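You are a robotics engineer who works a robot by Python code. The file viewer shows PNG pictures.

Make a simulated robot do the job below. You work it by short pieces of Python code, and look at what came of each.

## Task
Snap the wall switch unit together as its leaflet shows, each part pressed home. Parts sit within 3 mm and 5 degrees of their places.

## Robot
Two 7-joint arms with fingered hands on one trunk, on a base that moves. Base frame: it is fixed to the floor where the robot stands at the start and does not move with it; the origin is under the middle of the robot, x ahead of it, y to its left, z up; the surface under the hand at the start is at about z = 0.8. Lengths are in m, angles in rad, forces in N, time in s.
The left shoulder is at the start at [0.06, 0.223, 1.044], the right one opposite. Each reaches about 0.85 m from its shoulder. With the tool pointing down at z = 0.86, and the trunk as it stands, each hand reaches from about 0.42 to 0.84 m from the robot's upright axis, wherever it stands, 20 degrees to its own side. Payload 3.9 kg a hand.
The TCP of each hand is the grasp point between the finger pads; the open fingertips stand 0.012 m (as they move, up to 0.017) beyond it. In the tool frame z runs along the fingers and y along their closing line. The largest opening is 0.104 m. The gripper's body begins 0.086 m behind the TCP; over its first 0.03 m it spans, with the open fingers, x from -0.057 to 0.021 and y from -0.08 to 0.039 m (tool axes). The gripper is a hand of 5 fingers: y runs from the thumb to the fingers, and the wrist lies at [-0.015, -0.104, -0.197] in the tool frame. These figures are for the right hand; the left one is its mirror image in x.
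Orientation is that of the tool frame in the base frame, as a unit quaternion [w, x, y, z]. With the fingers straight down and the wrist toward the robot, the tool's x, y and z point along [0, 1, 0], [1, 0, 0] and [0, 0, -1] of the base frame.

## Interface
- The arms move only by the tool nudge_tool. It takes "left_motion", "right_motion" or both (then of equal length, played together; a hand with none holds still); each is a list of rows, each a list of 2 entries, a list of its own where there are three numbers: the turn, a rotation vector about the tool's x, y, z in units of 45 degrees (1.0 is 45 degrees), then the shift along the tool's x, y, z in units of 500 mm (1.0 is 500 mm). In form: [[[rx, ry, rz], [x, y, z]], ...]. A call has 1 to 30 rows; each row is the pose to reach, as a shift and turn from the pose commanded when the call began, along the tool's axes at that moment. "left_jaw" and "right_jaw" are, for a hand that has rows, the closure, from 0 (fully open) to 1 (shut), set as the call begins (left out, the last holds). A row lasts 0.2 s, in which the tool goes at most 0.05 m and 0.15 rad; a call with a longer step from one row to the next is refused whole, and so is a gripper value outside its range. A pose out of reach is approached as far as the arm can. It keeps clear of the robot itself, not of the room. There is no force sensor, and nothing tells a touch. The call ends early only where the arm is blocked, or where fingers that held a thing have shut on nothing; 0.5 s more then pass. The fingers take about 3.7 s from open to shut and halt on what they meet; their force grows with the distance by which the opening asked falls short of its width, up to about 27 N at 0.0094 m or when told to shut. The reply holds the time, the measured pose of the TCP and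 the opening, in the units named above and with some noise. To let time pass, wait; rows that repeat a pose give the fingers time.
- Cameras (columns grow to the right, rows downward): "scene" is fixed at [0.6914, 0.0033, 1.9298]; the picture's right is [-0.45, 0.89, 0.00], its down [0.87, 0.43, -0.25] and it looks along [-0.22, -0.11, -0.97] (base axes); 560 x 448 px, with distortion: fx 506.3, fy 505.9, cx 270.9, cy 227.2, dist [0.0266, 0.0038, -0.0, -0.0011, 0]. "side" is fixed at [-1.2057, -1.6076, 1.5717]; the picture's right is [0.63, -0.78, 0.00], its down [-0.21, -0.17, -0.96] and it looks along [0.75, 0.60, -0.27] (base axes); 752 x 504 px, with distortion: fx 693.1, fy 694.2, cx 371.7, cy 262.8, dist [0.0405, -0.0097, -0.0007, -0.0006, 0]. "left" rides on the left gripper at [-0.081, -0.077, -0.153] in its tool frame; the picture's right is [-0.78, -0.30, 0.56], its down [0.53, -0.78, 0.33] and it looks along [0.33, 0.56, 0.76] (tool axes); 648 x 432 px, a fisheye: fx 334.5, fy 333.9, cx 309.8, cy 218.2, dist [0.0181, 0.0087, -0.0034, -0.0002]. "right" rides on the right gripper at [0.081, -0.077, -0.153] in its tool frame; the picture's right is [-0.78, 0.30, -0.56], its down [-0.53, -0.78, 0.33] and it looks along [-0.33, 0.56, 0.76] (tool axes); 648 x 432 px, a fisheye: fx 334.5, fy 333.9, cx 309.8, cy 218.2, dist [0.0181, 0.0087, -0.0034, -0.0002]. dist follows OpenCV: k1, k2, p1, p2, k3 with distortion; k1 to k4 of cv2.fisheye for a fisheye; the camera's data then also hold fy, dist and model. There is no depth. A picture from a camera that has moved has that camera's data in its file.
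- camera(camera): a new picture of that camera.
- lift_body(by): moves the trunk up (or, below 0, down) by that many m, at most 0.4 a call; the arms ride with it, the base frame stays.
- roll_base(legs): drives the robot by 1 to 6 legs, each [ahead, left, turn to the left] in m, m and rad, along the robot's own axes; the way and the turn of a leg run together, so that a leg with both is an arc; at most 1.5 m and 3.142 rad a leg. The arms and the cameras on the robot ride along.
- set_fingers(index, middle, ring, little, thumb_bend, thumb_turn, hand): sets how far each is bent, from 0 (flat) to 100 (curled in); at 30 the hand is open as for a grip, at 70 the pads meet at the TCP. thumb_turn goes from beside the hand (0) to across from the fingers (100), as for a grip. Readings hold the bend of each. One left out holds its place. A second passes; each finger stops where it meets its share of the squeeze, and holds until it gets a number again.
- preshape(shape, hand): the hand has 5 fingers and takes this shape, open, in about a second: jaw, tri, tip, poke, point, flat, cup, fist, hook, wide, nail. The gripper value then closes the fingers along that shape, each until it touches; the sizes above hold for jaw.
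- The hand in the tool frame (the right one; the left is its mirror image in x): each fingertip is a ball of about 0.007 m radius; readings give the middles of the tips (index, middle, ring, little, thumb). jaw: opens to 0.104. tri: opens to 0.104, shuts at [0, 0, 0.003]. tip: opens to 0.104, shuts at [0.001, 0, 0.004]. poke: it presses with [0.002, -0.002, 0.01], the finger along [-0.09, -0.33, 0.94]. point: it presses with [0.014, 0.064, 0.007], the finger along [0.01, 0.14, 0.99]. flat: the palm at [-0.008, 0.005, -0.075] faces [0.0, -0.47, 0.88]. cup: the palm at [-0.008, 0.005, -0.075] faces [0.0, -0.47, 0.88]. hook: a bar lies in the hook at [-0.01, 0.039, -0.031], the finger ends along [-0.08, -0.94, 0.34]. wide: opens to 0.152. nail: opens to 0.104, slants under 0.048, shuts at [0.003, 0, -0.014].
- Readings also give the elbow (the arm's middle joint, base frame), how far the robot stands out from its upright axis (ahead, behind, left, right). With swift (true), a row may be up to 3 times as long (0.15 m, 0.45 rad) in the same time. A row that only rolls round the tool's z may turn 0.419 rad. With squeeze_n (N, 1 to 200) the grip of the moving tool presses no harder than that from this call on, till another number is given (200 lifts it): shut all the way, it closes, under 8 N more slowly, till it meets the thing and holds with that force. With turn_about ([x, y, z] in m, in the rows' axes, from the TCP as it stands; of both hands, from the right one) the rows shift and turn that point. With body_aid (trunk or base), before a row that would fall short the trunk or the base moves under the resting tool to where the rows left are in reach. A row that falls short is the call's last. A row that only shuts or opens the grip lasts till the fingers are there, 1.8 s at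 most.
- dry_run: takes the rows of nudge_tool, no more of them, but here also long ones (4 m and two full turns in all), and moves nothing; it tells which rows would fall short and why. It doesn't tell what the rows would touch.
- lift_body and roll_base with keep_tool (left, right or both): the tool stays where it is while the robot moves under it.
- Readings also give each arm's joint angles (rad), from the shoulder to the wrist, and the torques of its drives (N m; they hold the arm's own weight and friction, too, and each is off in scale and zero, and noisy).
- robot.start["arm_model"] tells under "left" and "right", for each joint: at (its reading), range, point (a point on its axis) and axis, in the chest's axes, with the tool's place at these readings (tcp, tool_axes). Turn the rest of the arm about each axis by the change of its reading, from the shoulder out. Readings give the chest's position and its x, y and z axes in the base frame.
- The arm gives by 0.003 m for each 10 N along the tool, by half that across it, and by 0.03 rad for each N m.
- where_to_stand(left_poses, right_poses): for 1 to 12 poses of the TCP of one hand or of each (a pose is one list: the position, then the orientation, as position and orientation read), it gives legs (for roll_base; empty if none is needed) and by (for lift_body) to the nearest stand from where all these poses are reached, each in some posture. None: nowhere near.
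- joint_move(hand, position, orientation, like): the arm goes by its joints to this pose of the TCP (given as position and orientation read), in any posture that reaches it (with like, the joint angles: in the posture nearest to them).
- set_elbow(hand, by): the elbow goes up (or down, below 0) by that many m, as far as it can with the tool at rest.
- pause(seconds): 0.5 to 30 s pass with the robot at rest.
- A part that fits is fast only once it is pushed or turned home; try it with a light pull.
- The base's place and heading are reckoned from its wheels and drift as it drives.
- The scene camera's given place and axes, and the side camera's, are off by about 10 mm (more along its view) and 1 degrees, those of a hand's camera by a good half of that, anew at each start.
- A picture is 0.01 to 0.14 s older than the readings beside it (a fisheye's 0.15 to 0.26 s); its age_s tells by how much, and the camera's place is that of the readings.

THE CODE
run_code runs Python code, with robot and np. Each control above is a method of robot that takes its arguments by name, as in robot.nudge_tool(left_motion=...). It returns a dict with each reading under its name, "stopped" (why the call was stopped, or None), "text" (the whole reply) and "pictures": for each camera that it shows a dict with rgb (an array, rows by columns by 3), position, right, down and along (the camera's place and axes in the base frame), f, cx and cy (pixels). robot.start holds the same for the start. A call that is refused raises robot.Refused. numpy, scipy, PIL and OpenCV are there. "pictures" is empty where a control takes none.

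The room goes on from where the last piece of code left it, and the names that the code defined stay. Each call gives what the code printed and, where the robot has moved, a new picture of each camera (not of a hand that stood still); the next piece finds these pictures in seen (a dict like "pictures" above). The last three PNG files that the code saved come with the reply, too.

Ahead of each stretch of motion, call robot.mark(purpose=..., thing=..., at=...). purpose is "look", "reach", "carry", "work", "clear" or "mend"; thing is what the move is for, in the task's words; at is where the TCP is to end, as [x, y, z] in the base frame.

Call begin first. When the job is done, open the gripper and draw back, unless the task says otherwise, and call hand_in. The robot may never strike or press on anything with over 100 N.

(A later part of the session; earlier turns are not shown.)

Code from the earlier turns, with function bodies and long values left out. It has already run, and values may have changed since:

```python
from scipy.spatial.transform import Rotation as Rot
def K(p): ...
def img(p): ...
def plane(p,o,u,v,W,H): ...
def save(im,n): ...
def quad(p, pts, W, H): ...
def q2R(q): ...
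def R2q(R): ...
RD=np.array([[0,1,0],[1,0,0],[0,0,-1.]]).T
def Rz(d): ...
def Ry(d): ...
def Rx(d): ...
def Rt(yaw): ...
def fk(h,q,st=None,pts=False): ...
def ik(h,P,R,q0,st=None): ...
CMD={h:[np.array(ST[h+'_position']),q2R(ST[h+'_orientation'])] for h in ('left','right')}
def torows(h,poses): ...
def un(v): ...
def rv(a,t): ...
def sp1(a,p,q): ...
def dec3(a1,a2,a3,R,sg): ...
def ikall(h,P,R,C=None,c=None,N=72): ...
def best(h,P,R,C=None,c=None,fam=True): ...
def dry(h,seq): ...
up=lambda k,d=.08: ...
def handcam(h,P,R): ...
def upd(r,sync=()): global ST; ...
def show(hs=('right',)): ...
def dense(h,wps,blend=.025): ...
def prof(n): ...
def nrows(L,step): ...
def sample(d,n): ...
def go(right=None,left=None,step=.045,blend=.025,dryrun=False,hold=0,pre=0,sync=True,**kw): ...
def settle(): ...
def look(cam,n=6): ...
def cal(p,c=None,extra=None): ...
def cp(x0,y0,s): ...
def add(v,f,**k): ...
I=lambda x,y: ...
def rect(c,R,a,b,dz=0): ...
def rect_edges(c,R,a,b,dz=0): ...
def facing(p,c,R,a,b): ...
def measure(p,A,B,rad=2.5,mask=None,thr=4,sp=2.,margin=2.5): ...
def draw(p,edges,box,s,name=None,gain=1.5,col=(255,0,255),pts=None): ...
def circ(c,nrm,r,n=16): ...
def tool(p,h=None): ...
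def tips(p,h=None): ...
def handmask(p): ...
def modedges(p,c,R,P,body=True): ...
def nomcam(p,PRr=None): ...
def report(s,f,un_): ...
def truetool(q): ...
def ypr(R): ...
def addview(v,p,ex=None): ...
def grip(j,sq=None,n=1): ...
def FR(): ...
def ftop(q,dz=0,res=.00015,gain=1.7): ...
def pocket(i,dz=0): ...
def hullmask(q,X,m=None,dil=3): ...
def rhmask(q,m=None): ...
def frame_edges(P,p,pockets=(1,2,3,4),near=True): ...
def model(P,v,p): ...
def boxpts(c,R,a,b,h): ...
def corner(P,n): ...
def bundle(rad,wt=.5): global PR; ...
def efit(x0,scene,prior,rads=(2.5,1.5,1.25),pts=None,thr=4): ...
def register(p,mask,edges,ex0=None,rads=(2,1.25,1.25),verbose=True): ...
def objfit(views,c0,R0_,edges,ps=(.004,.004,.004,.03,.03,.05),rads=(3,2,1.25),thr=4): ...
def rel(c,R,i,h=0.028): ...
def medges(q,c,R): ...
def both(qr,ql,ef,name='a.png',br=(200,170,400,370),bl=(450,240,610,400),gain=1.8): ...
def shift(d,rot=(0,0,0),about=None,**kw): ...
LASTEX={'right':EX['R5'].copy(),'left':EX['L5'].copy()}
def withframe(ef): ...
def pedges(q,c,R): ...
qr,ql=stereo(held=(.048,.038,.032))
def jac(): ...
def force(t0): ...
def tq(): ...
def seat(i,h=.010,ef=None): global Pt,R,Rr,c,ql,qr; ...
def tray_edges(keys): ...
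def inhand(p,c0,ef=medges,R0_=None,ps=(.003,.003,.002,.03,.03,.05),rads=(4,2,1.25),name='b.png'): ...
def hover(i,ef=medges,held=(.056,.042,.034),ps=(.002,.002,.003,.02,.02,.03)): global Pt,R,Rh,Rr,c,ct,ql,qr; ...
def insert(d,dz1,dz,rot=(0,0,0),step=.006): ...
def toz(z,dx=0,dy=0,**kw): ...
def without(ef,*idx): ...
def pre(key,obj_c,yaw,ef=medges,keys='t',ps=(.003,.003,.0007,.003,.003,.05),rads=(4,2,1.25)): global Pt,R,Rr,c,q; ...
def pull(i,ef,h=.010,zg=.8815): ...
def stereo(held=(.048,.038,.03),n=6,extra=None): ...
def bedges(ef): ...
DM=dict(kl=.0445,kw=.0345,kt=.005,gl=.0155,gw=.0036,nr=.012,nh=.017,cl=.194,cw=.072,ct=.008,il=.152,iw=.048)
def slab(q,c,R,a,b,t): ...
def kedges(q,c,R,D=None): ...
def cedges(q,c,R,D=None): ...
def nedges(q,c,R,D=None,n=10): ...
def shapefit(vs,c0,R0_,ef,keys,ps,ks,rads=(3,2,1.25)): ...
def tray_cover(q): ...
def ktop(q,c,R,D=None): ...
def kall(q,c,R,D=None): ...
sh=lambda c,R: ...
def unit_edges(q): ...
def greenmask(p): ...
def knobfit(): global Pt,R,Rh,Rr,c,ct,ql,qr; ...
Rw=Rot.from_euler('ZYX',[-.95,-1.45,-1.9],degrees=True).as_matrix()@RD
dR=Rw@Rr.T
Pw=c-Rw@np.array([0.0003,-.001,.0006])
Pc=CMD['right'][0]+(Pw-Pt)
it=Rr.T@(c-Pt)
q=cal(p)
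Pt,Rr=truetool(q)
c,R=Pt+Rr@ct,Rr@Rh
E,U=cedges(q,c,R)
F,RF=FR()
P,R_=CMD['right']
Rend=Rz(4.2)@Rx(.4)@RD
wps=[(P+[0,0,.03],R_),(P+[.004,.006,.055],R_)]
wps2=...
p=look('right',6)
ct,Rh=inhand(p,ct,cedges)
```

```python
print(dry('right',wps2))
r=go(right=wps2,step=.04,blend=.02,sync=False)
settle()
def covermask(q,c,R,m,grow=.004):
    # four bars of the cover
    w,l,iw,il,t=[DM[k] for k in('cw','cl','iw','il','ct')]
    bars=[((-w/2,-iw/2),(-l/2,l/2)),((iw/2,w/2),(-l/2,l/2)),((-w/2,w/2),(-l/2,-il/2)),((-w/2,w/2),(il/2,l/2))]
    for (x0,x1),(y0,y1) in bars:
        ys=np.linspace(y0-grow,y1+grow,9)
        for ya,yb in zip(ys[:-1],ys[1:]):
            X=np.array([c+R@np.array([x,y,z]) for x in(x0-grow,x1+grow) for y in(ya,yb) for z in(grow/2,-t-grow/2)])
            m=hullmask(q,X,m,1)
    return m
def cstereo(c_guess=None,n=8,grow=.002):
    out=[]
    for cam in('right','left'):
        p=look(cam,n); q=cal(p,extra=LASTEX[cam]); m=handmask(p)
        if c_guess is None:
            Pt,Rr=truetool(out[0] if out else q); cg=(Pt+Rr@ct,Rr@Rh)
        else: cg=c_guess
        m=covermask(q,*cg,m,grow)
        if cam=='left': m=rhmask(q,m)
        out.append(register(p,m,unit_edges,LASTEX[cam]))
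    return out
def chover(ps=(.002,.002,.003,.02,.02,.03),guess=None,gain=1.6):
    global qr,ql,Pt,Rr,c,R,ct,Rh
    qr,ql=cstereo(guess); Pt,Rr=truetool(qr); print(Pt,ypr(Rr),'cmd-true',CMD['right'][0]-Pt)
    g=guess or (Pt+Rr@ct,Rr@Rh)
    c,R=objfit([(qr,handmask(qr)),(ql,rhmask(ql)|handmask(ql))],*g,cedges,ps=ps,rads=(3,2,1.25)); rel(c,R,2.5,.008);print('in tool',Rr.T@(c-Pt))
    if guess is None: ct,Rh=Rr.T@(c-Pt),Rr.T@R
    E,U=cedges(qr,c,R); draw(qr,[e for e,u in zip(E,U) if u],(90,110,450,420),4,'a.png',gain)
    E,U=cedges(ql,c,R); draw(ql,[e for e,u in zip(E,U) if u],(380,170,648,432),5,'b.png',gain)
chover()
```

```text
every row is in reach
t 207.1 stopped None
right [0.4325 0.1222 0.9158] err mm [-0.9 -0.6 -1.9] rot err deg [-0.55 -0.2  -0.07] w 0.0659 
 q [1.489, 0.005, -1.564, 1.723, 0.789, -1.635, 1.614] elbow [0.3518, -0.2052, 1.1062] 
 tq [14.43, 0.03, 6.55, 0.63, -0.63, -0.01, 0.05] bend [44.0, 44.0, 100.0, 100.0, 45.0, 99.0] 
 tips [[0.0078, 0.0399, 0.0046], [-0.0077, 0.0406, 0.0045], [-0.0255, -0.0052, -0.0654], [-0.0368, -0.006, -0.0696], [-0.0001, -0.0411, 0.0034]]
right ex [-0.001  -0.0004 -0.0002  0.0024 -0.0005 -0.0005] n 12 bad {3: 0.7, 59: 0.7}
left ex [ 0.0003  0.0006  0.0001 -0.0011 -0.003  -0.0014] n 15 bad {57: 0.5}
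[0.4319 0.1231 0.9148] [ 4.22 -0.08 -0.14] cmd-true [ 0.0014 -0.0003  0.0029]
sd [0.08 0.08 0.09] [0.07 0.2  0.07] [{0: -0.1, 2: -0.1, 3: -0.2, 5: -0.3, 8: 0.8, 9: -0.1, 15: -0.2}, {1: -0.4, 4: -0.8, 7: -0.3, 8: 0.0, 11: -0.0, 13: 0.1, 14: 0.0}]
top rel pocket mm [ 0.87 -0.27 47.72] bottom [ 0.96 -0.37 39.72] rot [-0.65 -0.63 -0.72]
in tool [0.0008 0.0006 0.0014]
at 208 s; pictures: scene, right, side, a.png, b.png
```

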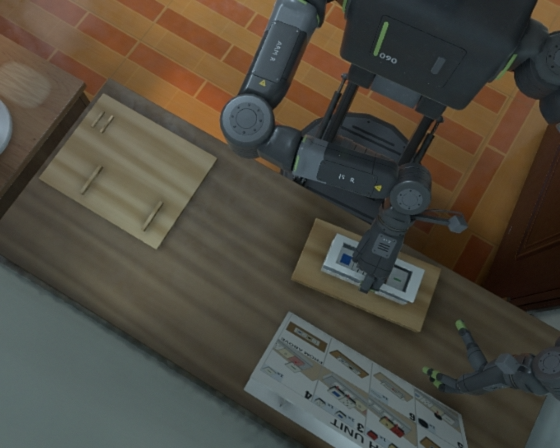

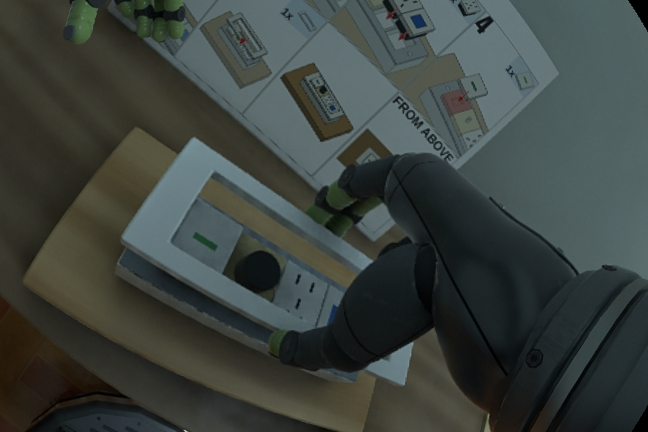

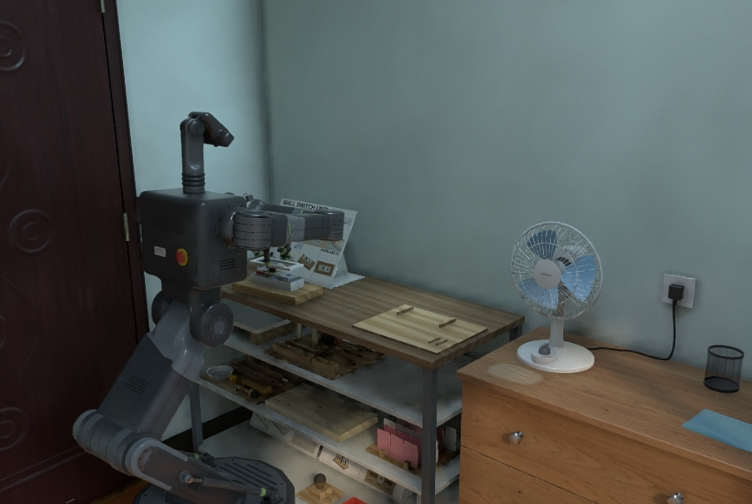

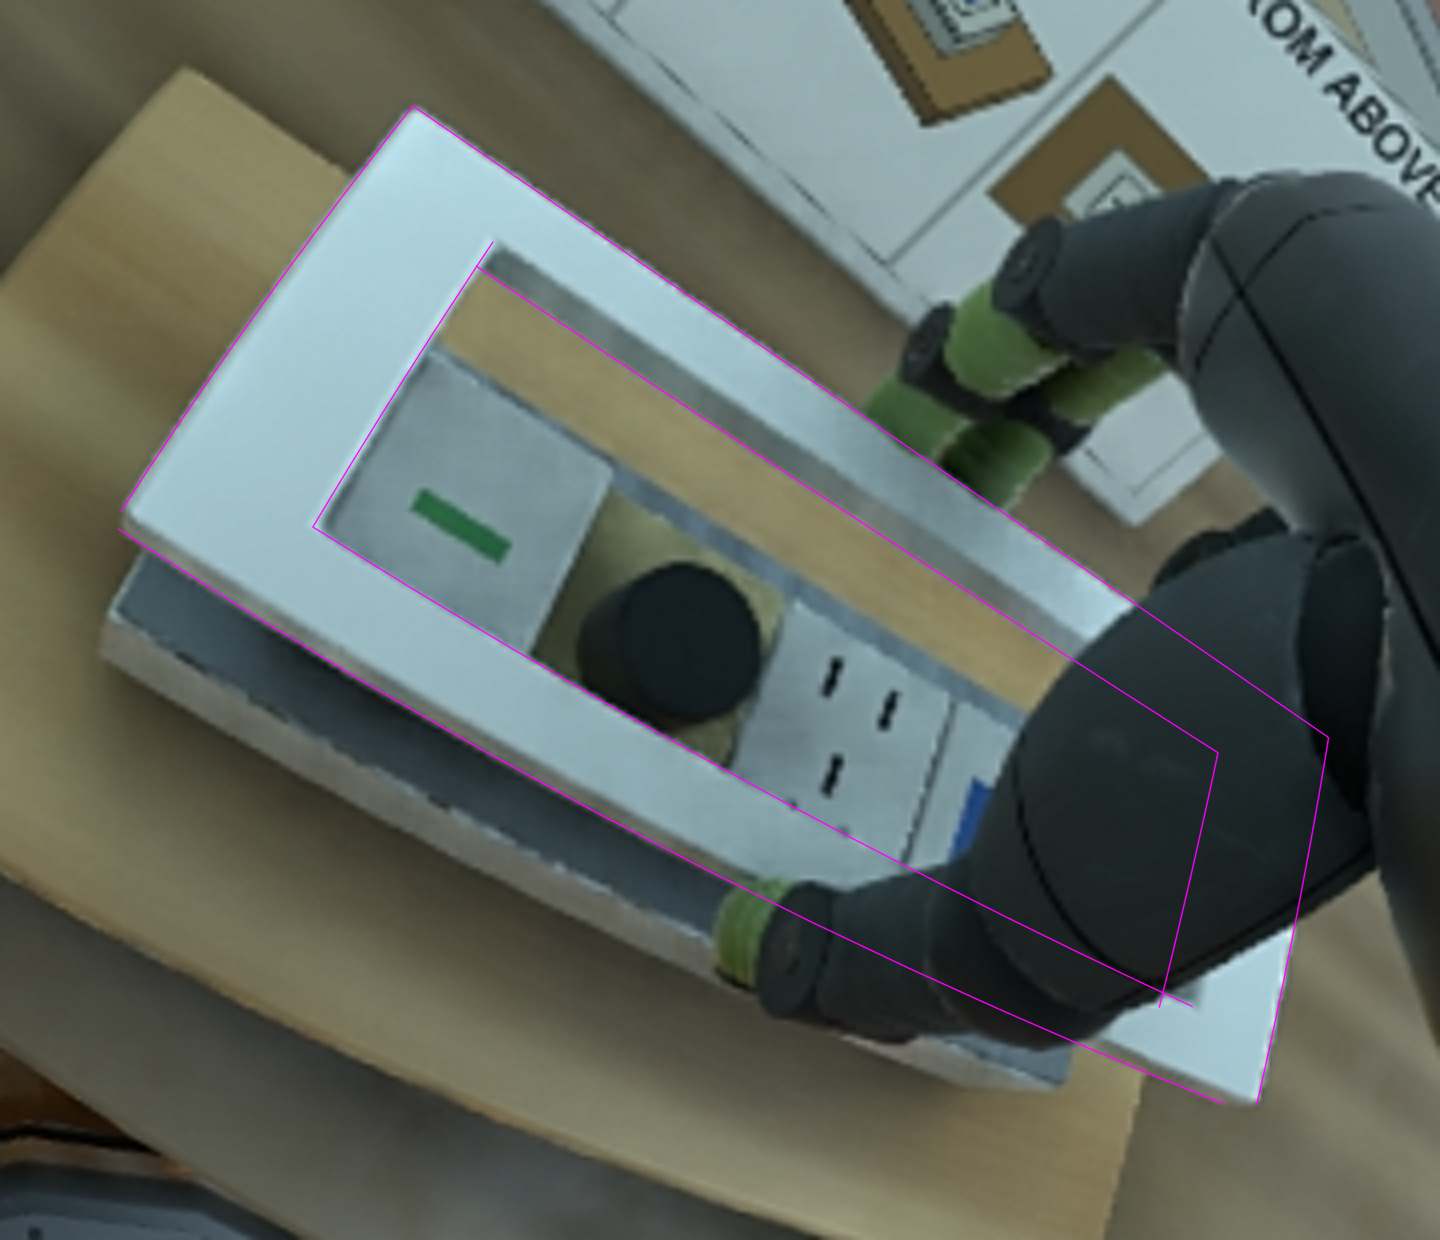

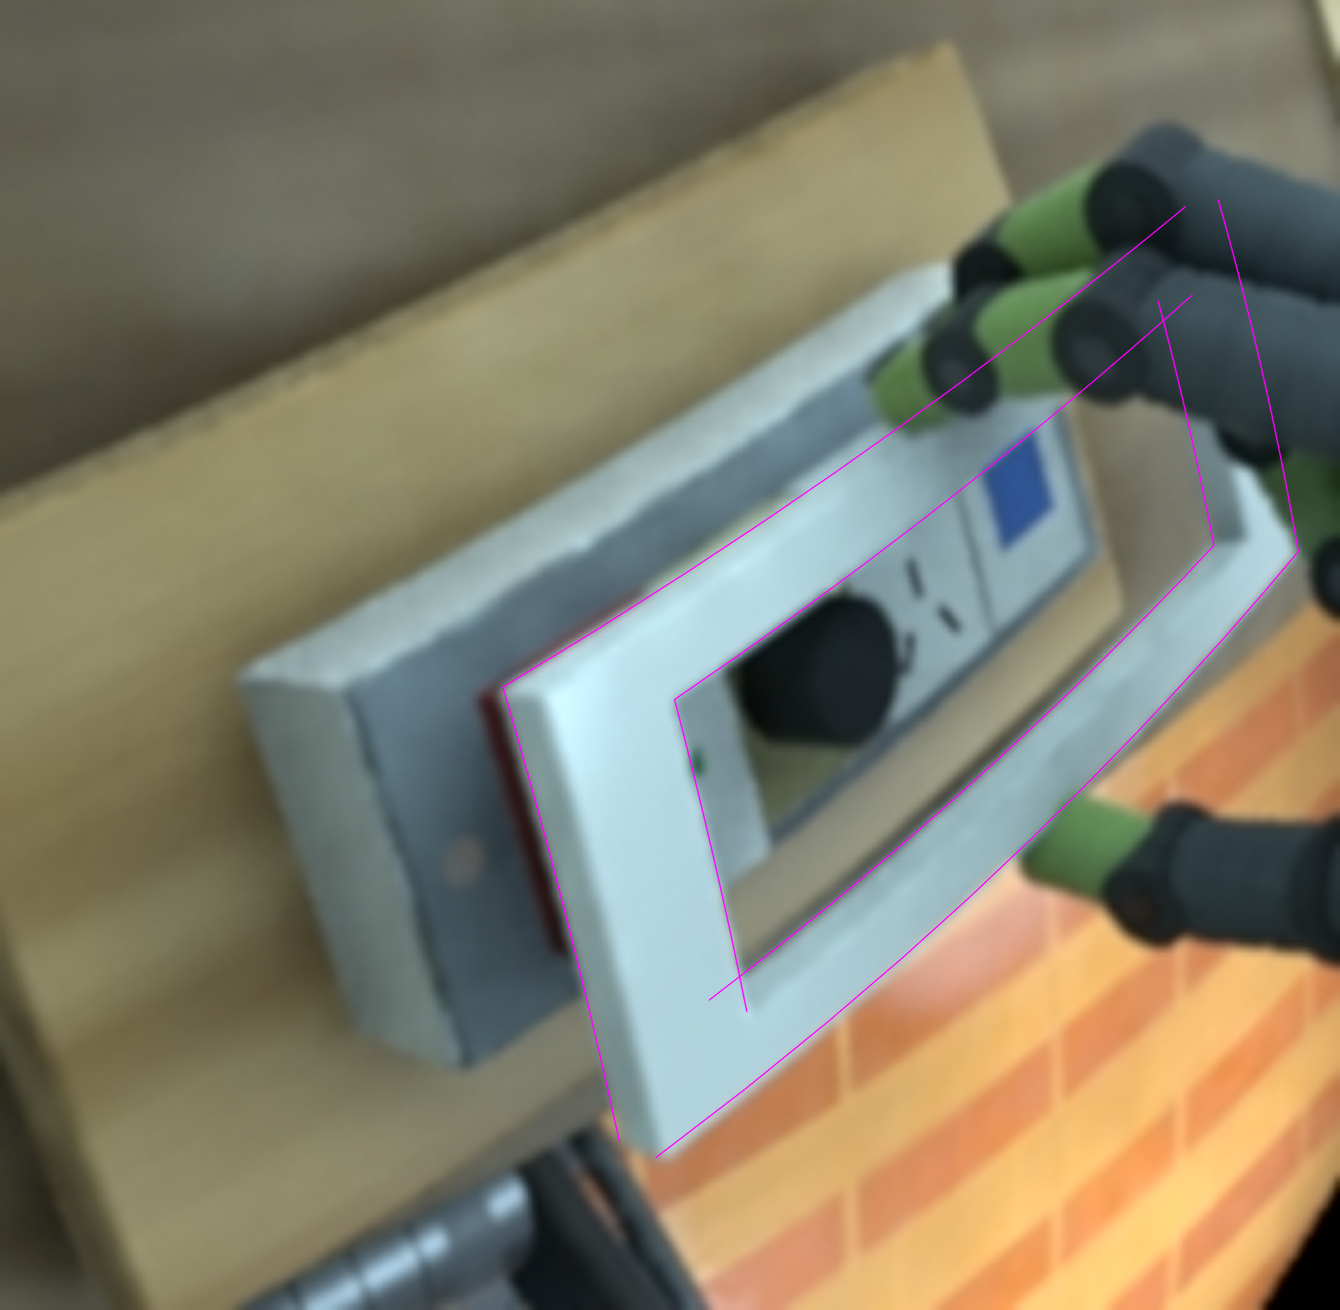

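```python
shift([-.9,.3,-19.5],[.65,.45,.72],step=.007)
settle(); chover()
```

```text
t 208.8 stopped None
right [0.4298 0.1223 0.8958] err mm [-2.6 -0.8 -2.4] rot err deg [-0.54 -0.19 -0.3 ] w 0.0656 
 q [1.454, 0.012, -1.588, 1.721, 0.754, -1.6, 1.616] elbow [0.3498, -0.2097, 1.0948] 
 tq [14.68, -0.1, 6.37, 0.83, -0.59, -0.02, 0.03] bend [44.0, 44.0, 100.0, 100.0, 45.0, 99.0] 
 tips [[0.0078, 0.0399, 0.0046], [-0.0082, 0.0393, 0.0037], [-0.0255, -0.0052, -0.0654], [-0.0368, -0.006, -0.0696], [-0.0004, -0.0408, 0.0038]]
right ex [ 0.0001  0.     -0.0006  0.003  -0.0017 -0.0029] n 11 bad {}
left ex [-0.0001  0.0005  0.0006 -0.0015 -0.0014 -0.0018] n 18 bad {}
[0.4305 0.1248 0.8959] [5.03 0.14 0.47] cmd-true [ 0.0019 -0.0017  0.0023]
sd [0.09 0.09 0.1 ] [0.08 0.22 0.09] [{0: -0.5, 2: -0.3, 3: -0.2, 5: -0.7, 8: 0.5, 9: -0.3, 15: -0.1}, {1: -0.5, 4: -0.4, 7: -0.6, 8: 0.2, 11: -0.4, 13: 0.2, 14: 0.2}]
top rel pocket mm [-0.18  0.99 28.42] bottom [-0.15  0.98 20.42] rot [-0.04 -0.26  0.58]
in tool [0.0002 0.0008 0.0018]
at 209 s; pictures: scene, right, side, a.png, b.png
```

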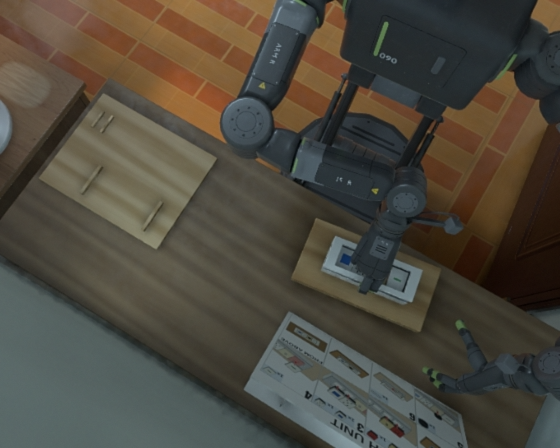

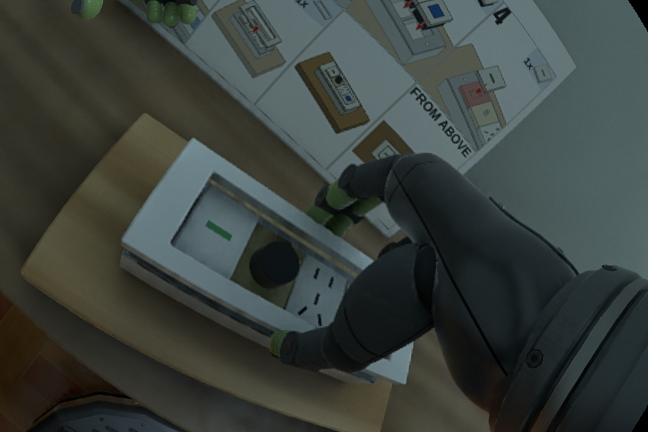

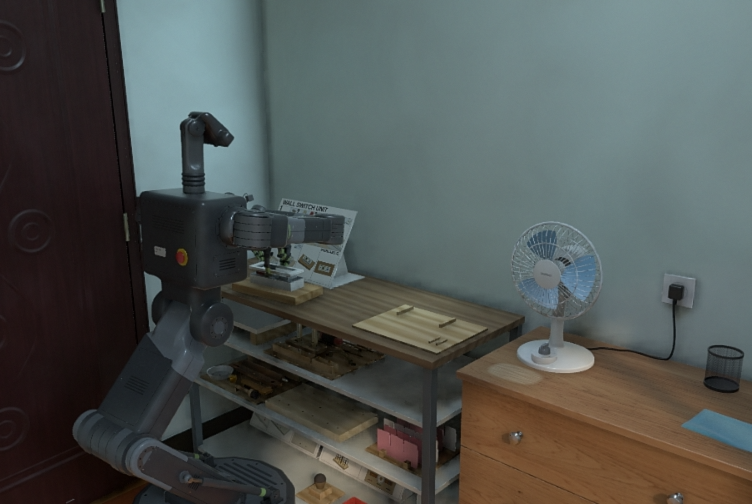

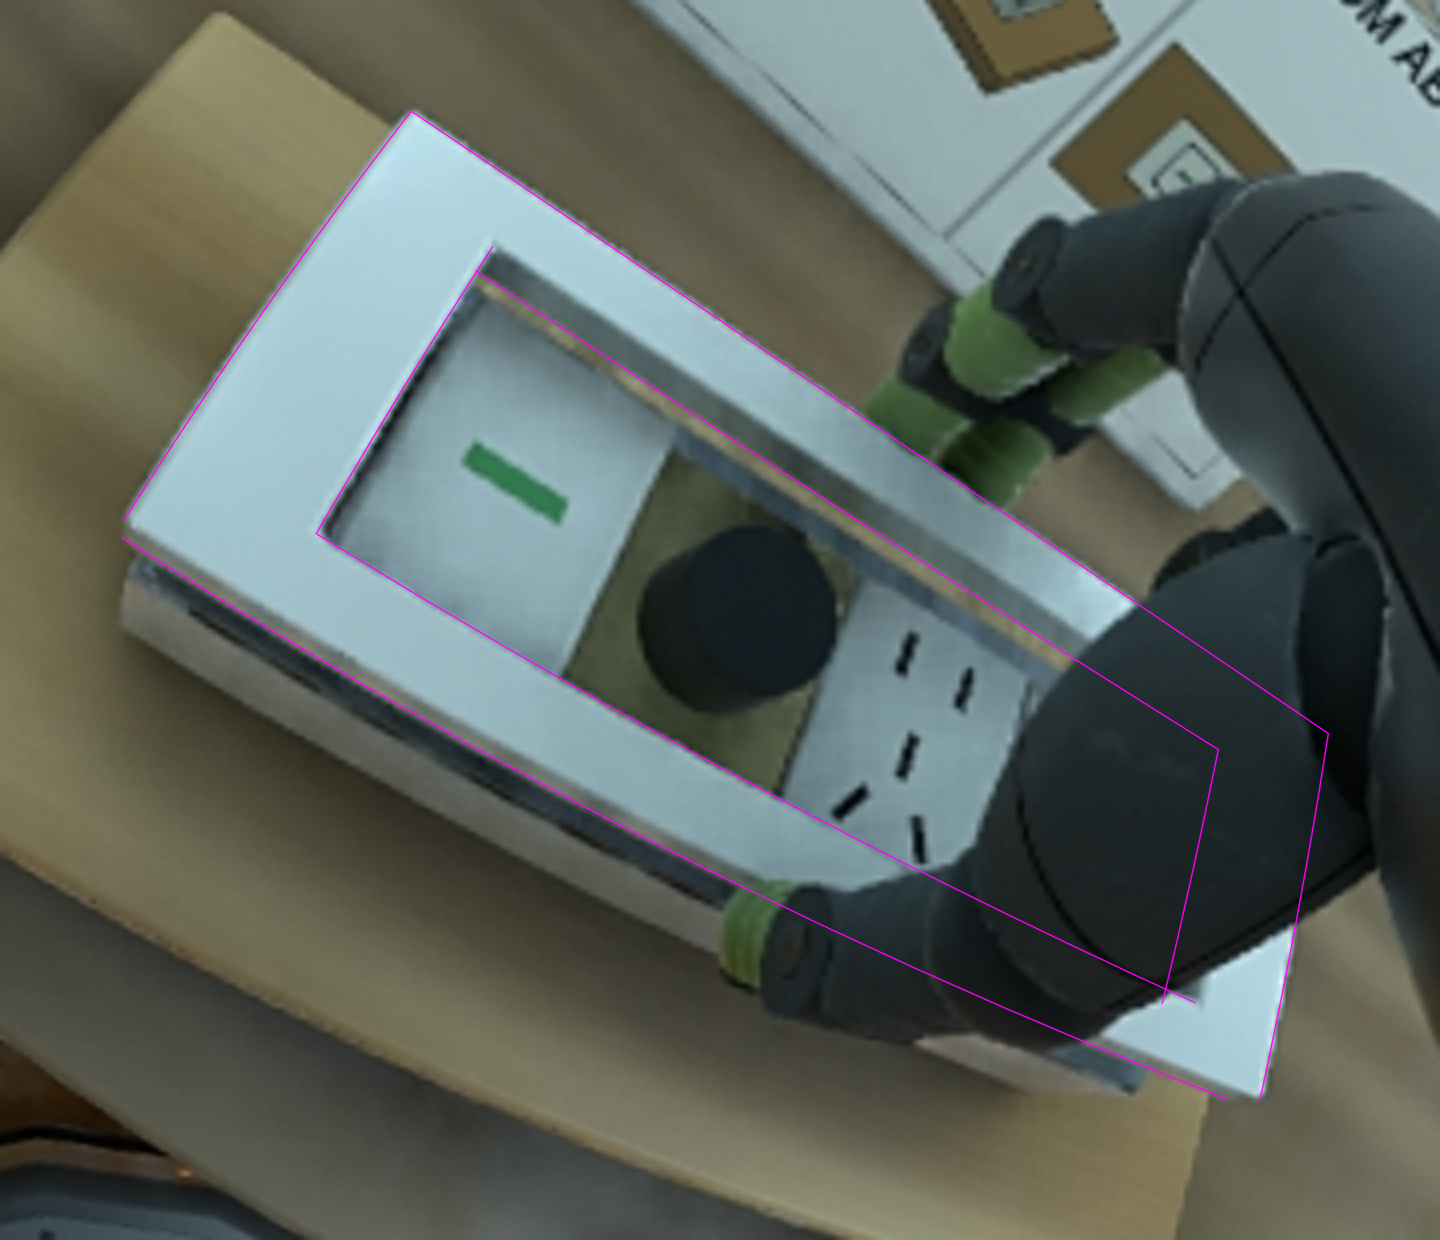

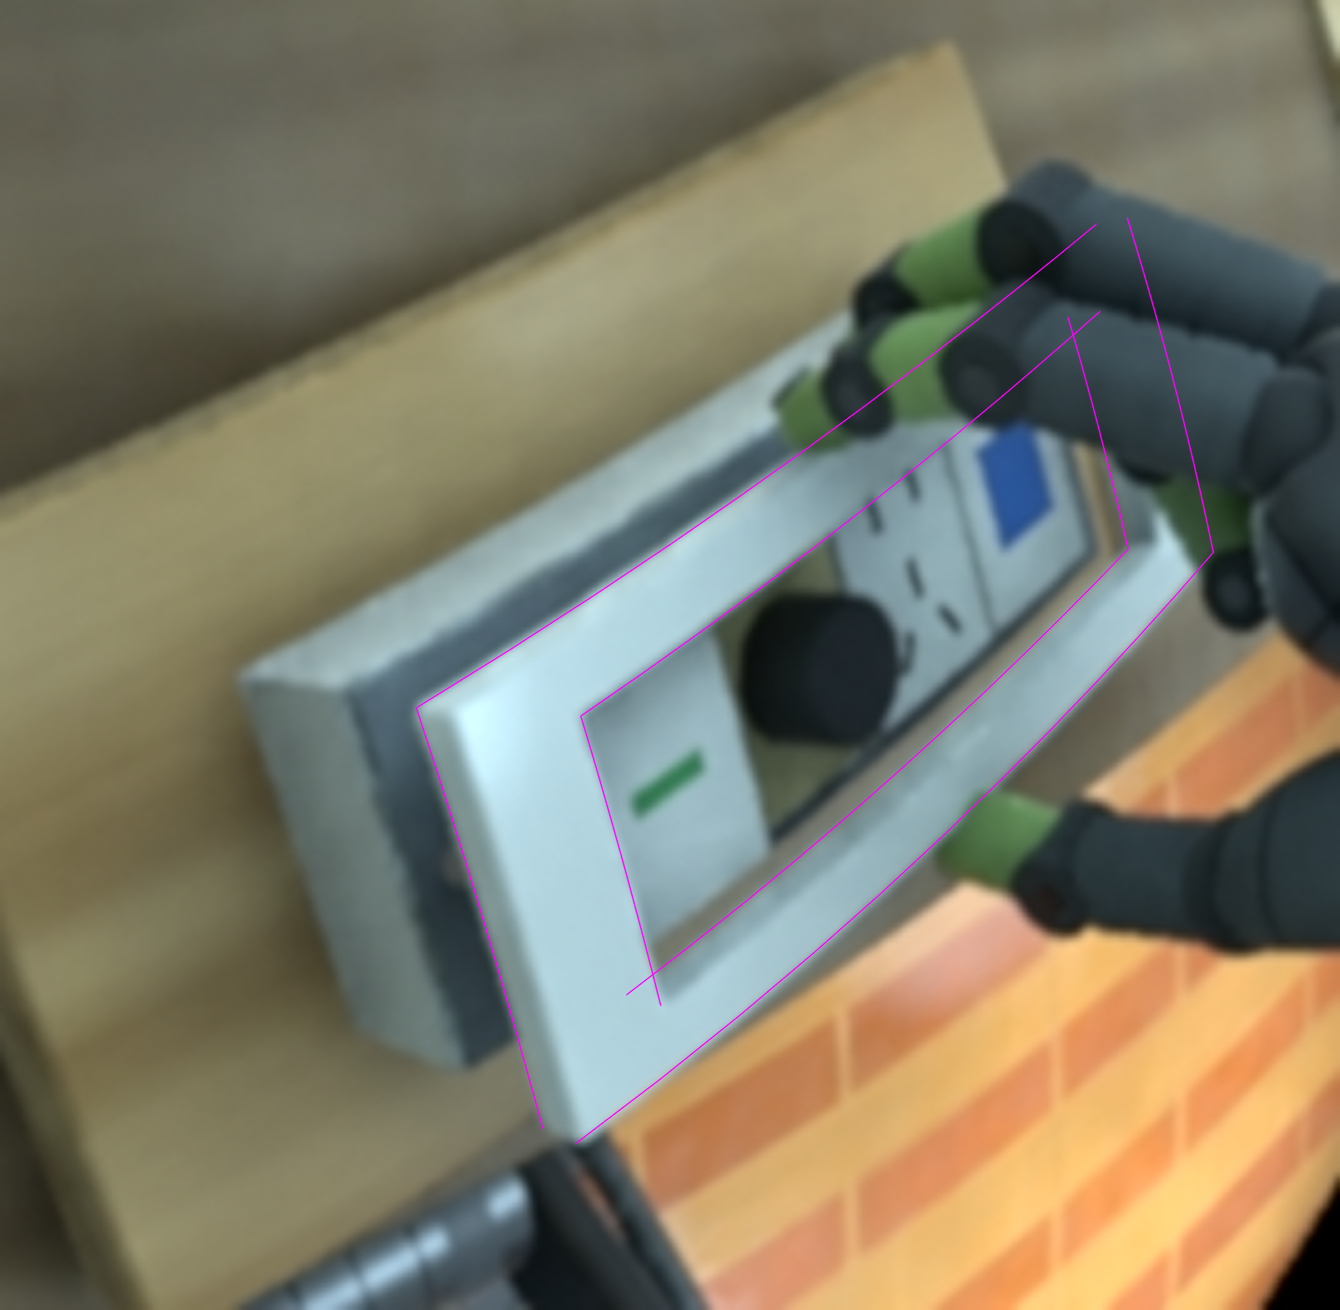

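```python
insert([.2,-.9],-1.5,-8.8,rot=(0,.15,-.5),step=.004)
settle(); chover()
```

```text
t 210.4 stopped None
right [0.4315 0.1217 0.8859] err mm [-1.2 -0.5 -3.5] rot err deg [-0.13 -0.24  0.04] w 0.0656 
 q [1.435, 0.017, -1.595, 1.716, 0.74, -1.588, 1.625] elbow [0.3485, -0.2119, 1.0928] 
 tq [14.84, -1.36, 6.26, 0.58, -0.66, 0.08, 0.02] bend [44.0, 44.0, 100.0, 100.0, 45.0, 99.0] 
 tips [[0.0078, 0.0399, 0.0046], [-0.0085, 0.0413, 0.0036], [-0.0255, -0.0052, -0.0654], [-0.0368, -0.006, -0.0696], [-0.0004, -0.0408, 0.0038]]
right ex [ 0.0003 -0.0003  0.0005  0.0043  0.0003 -0.0022] n 5 bad {}
left ex [ 0.0004  0.0005  0.0005 -0.0009 -0.0023  0.0001] n 11 bad {}
[0.4312 0.122  0.8859] [4.45 0.45 0.95] cmd-true [0.0015 0.0002 0.0035]
sd [0.08 0.09 0.11] [0.1  0.24 0.09] [{0: 0.1, 2: 0.3, 3: -0.2, 5: -0.1, 8: 0.9, 9: 0.2, 15: 0.0}, {1: -0.3, 4: -0.9, 7: 0.1, 8: -0.7, 11: 0.0, 13: -0.5}]
top rel pocket mm [-0.35 -1.51 18.93] bottom [-0.31 -1.49 10.93] rot [ 0.12 -0.3  -0.33]
in tool [0.0006 0.0002 0.0012]
at 211 s; pictures: scene, right, side, a.png, b.png
```

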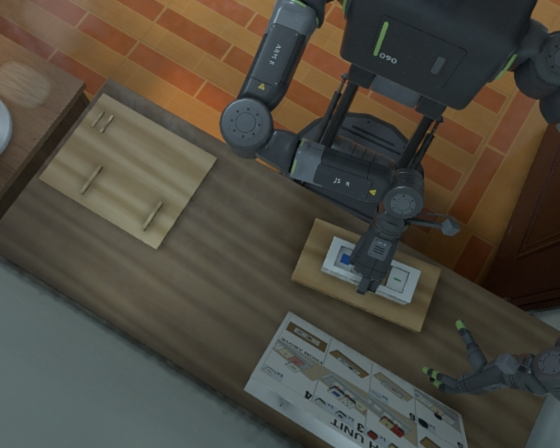

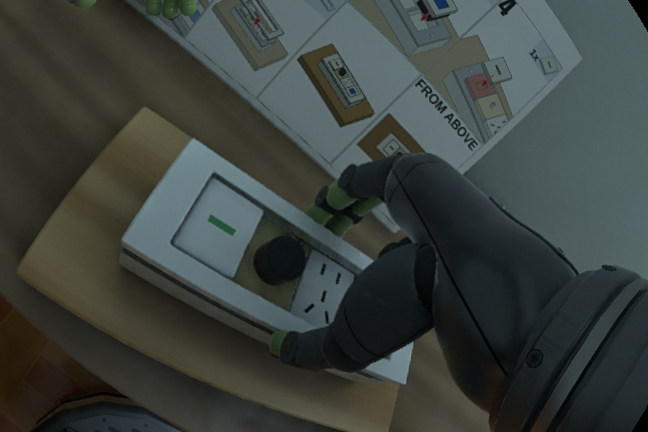

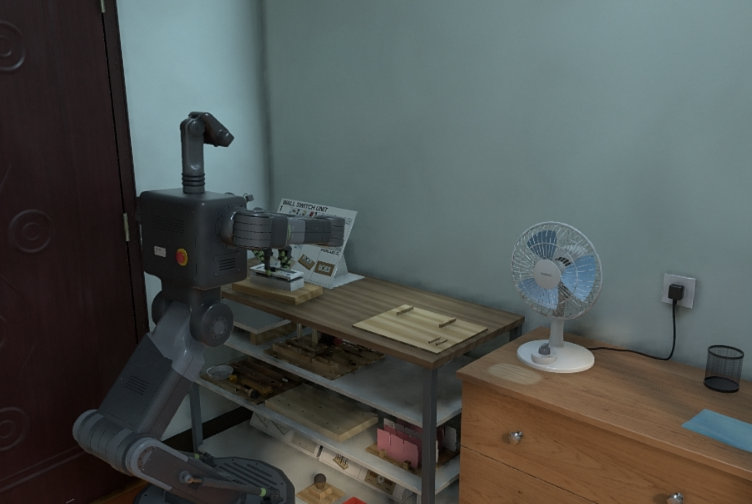

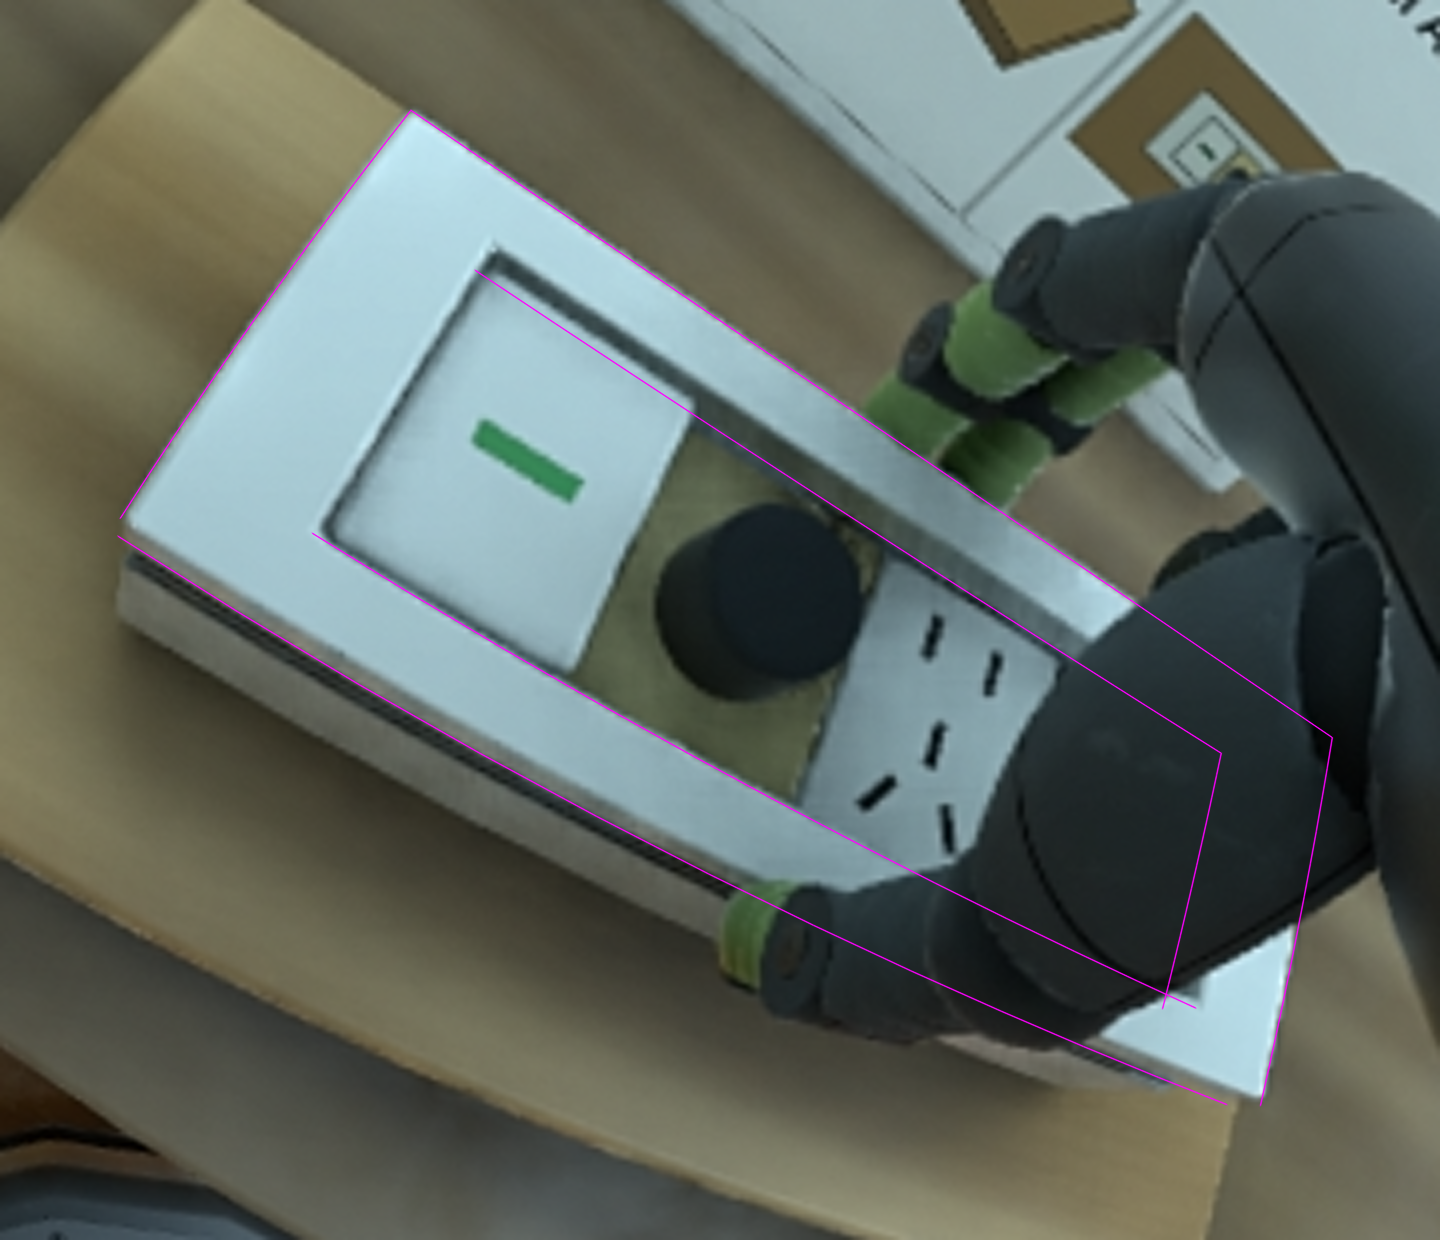

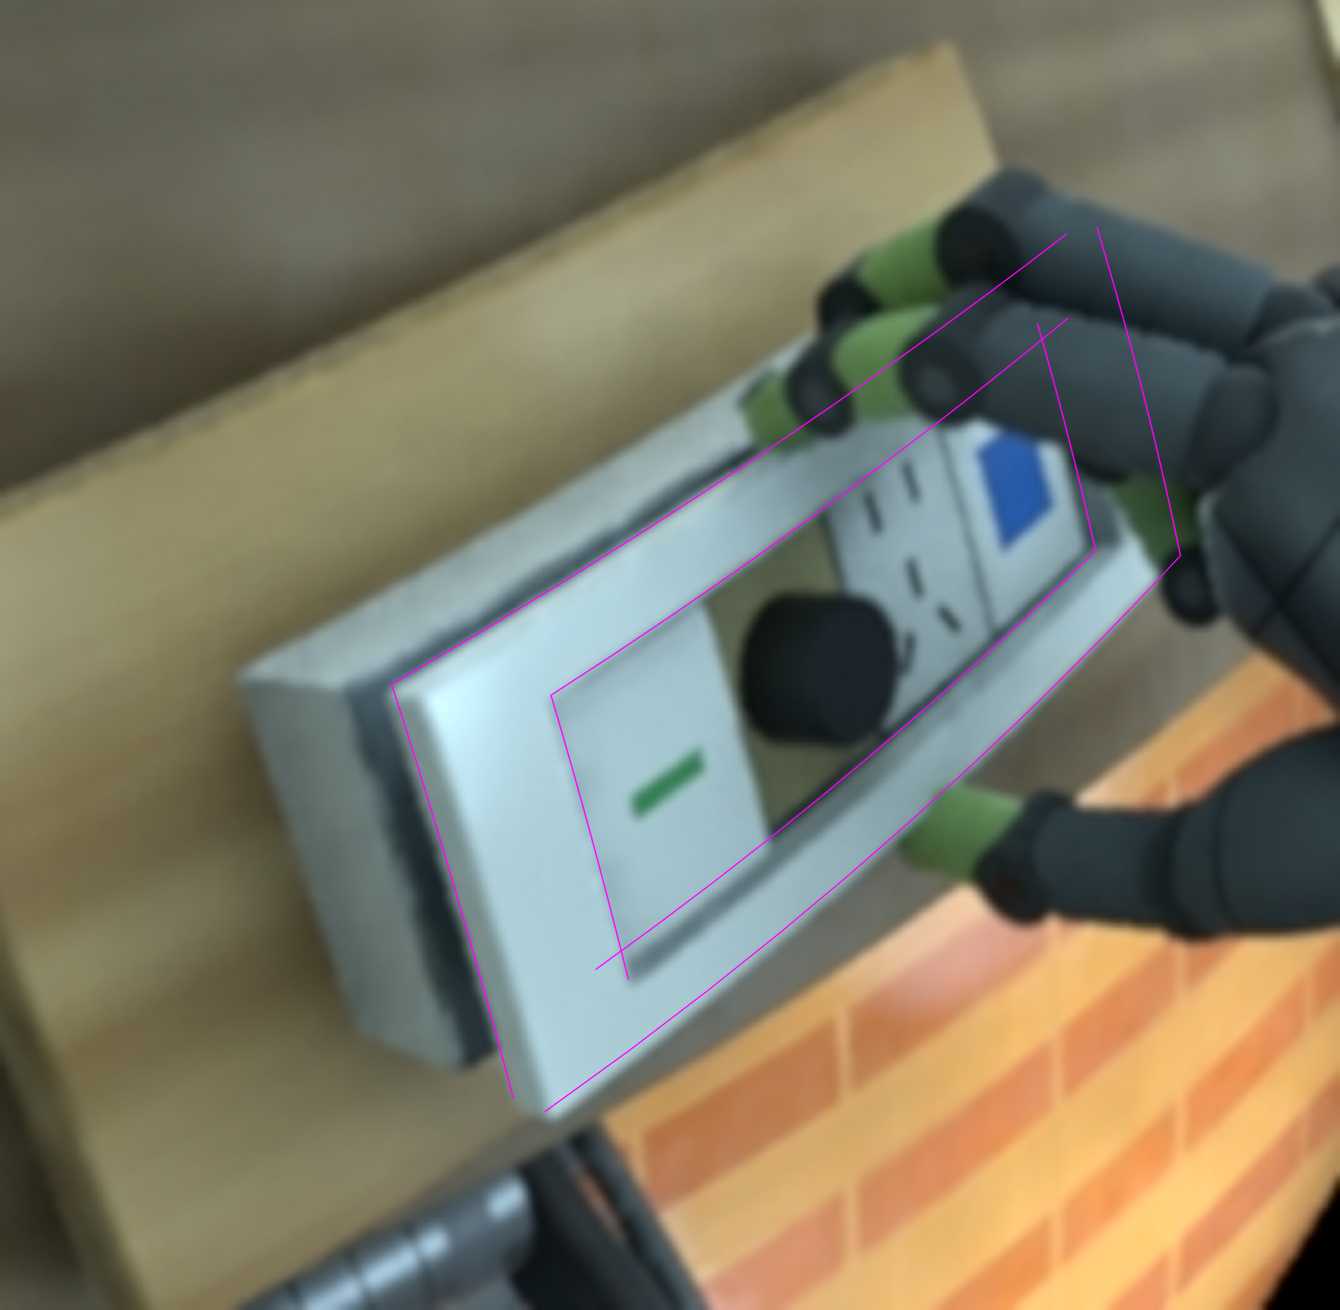

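```python
t0=tq()
insert([.2,.6],-1,-10.2,rot=(0,0,.15),step=.004)
settle(); print(force(t0)); chover()
```

```text
t 211.9 stopped None
right [0.4319 0.1222 0.8774] err mm [-1.  -0.6 -1.8] rot err deg [-0.13 -0.08  0.22] w 0.0655 
 q [1.419, 0.017, -1.609, 1.705, 0.723, -1.569, 1.621] elbow [0.3447, -0.2102, 1.0848] 
 tq [14.54, 0.25, 6.13, 0.42, -0.71, 0.08, 0.02] bend [44.0, 44.0, 100.0, 100.0, 45.0, 99.0] 
 tips [[0.0078, 0.0399, 0.0046], [-0.0079, 0.0394, 0.0043], [-0.0255, -0.0052, -0.0654], [-0.0368, -0.006, -0.0696], [-0.0004, -0.0408, 0.0038]]
[ 0.9  0.  -2. ]
right ex [-0.0006  0.0004 -0.0011  0.0039 -0.0021 -0.0027] n 9 bad {}
left ex [ 0.0003  0.0004  0.0004 -0.0014 -0.0023 -0.0008] n 11 bad {}
[0.4315 0.1241 0.8774] [4.99 0.38 0.82] cmd-true [ 0.0014 -0.0013  0.0018]
sd [0.08 0.08 0.11] [0.08 0.23 0.08] [{0: -0.0, 2: -0.1, 3: -0.0, 5: 0.1, 9: -0.2, 15: -1.0}, {1: -0.2, 4: 0.1, 7: 0.3, 8: -0.1, 11: -0.8, 13: 0.9}]
top rel pocket mm [ 0.19  0.51 10.73] bottom [0.21 0.48 2.73] rot [-0.22 -0.2   0.24]
in tool [0.0005 0.0003 0.001 ]
at 212 s; pictures: scene, right, side, a.png, b.png
```

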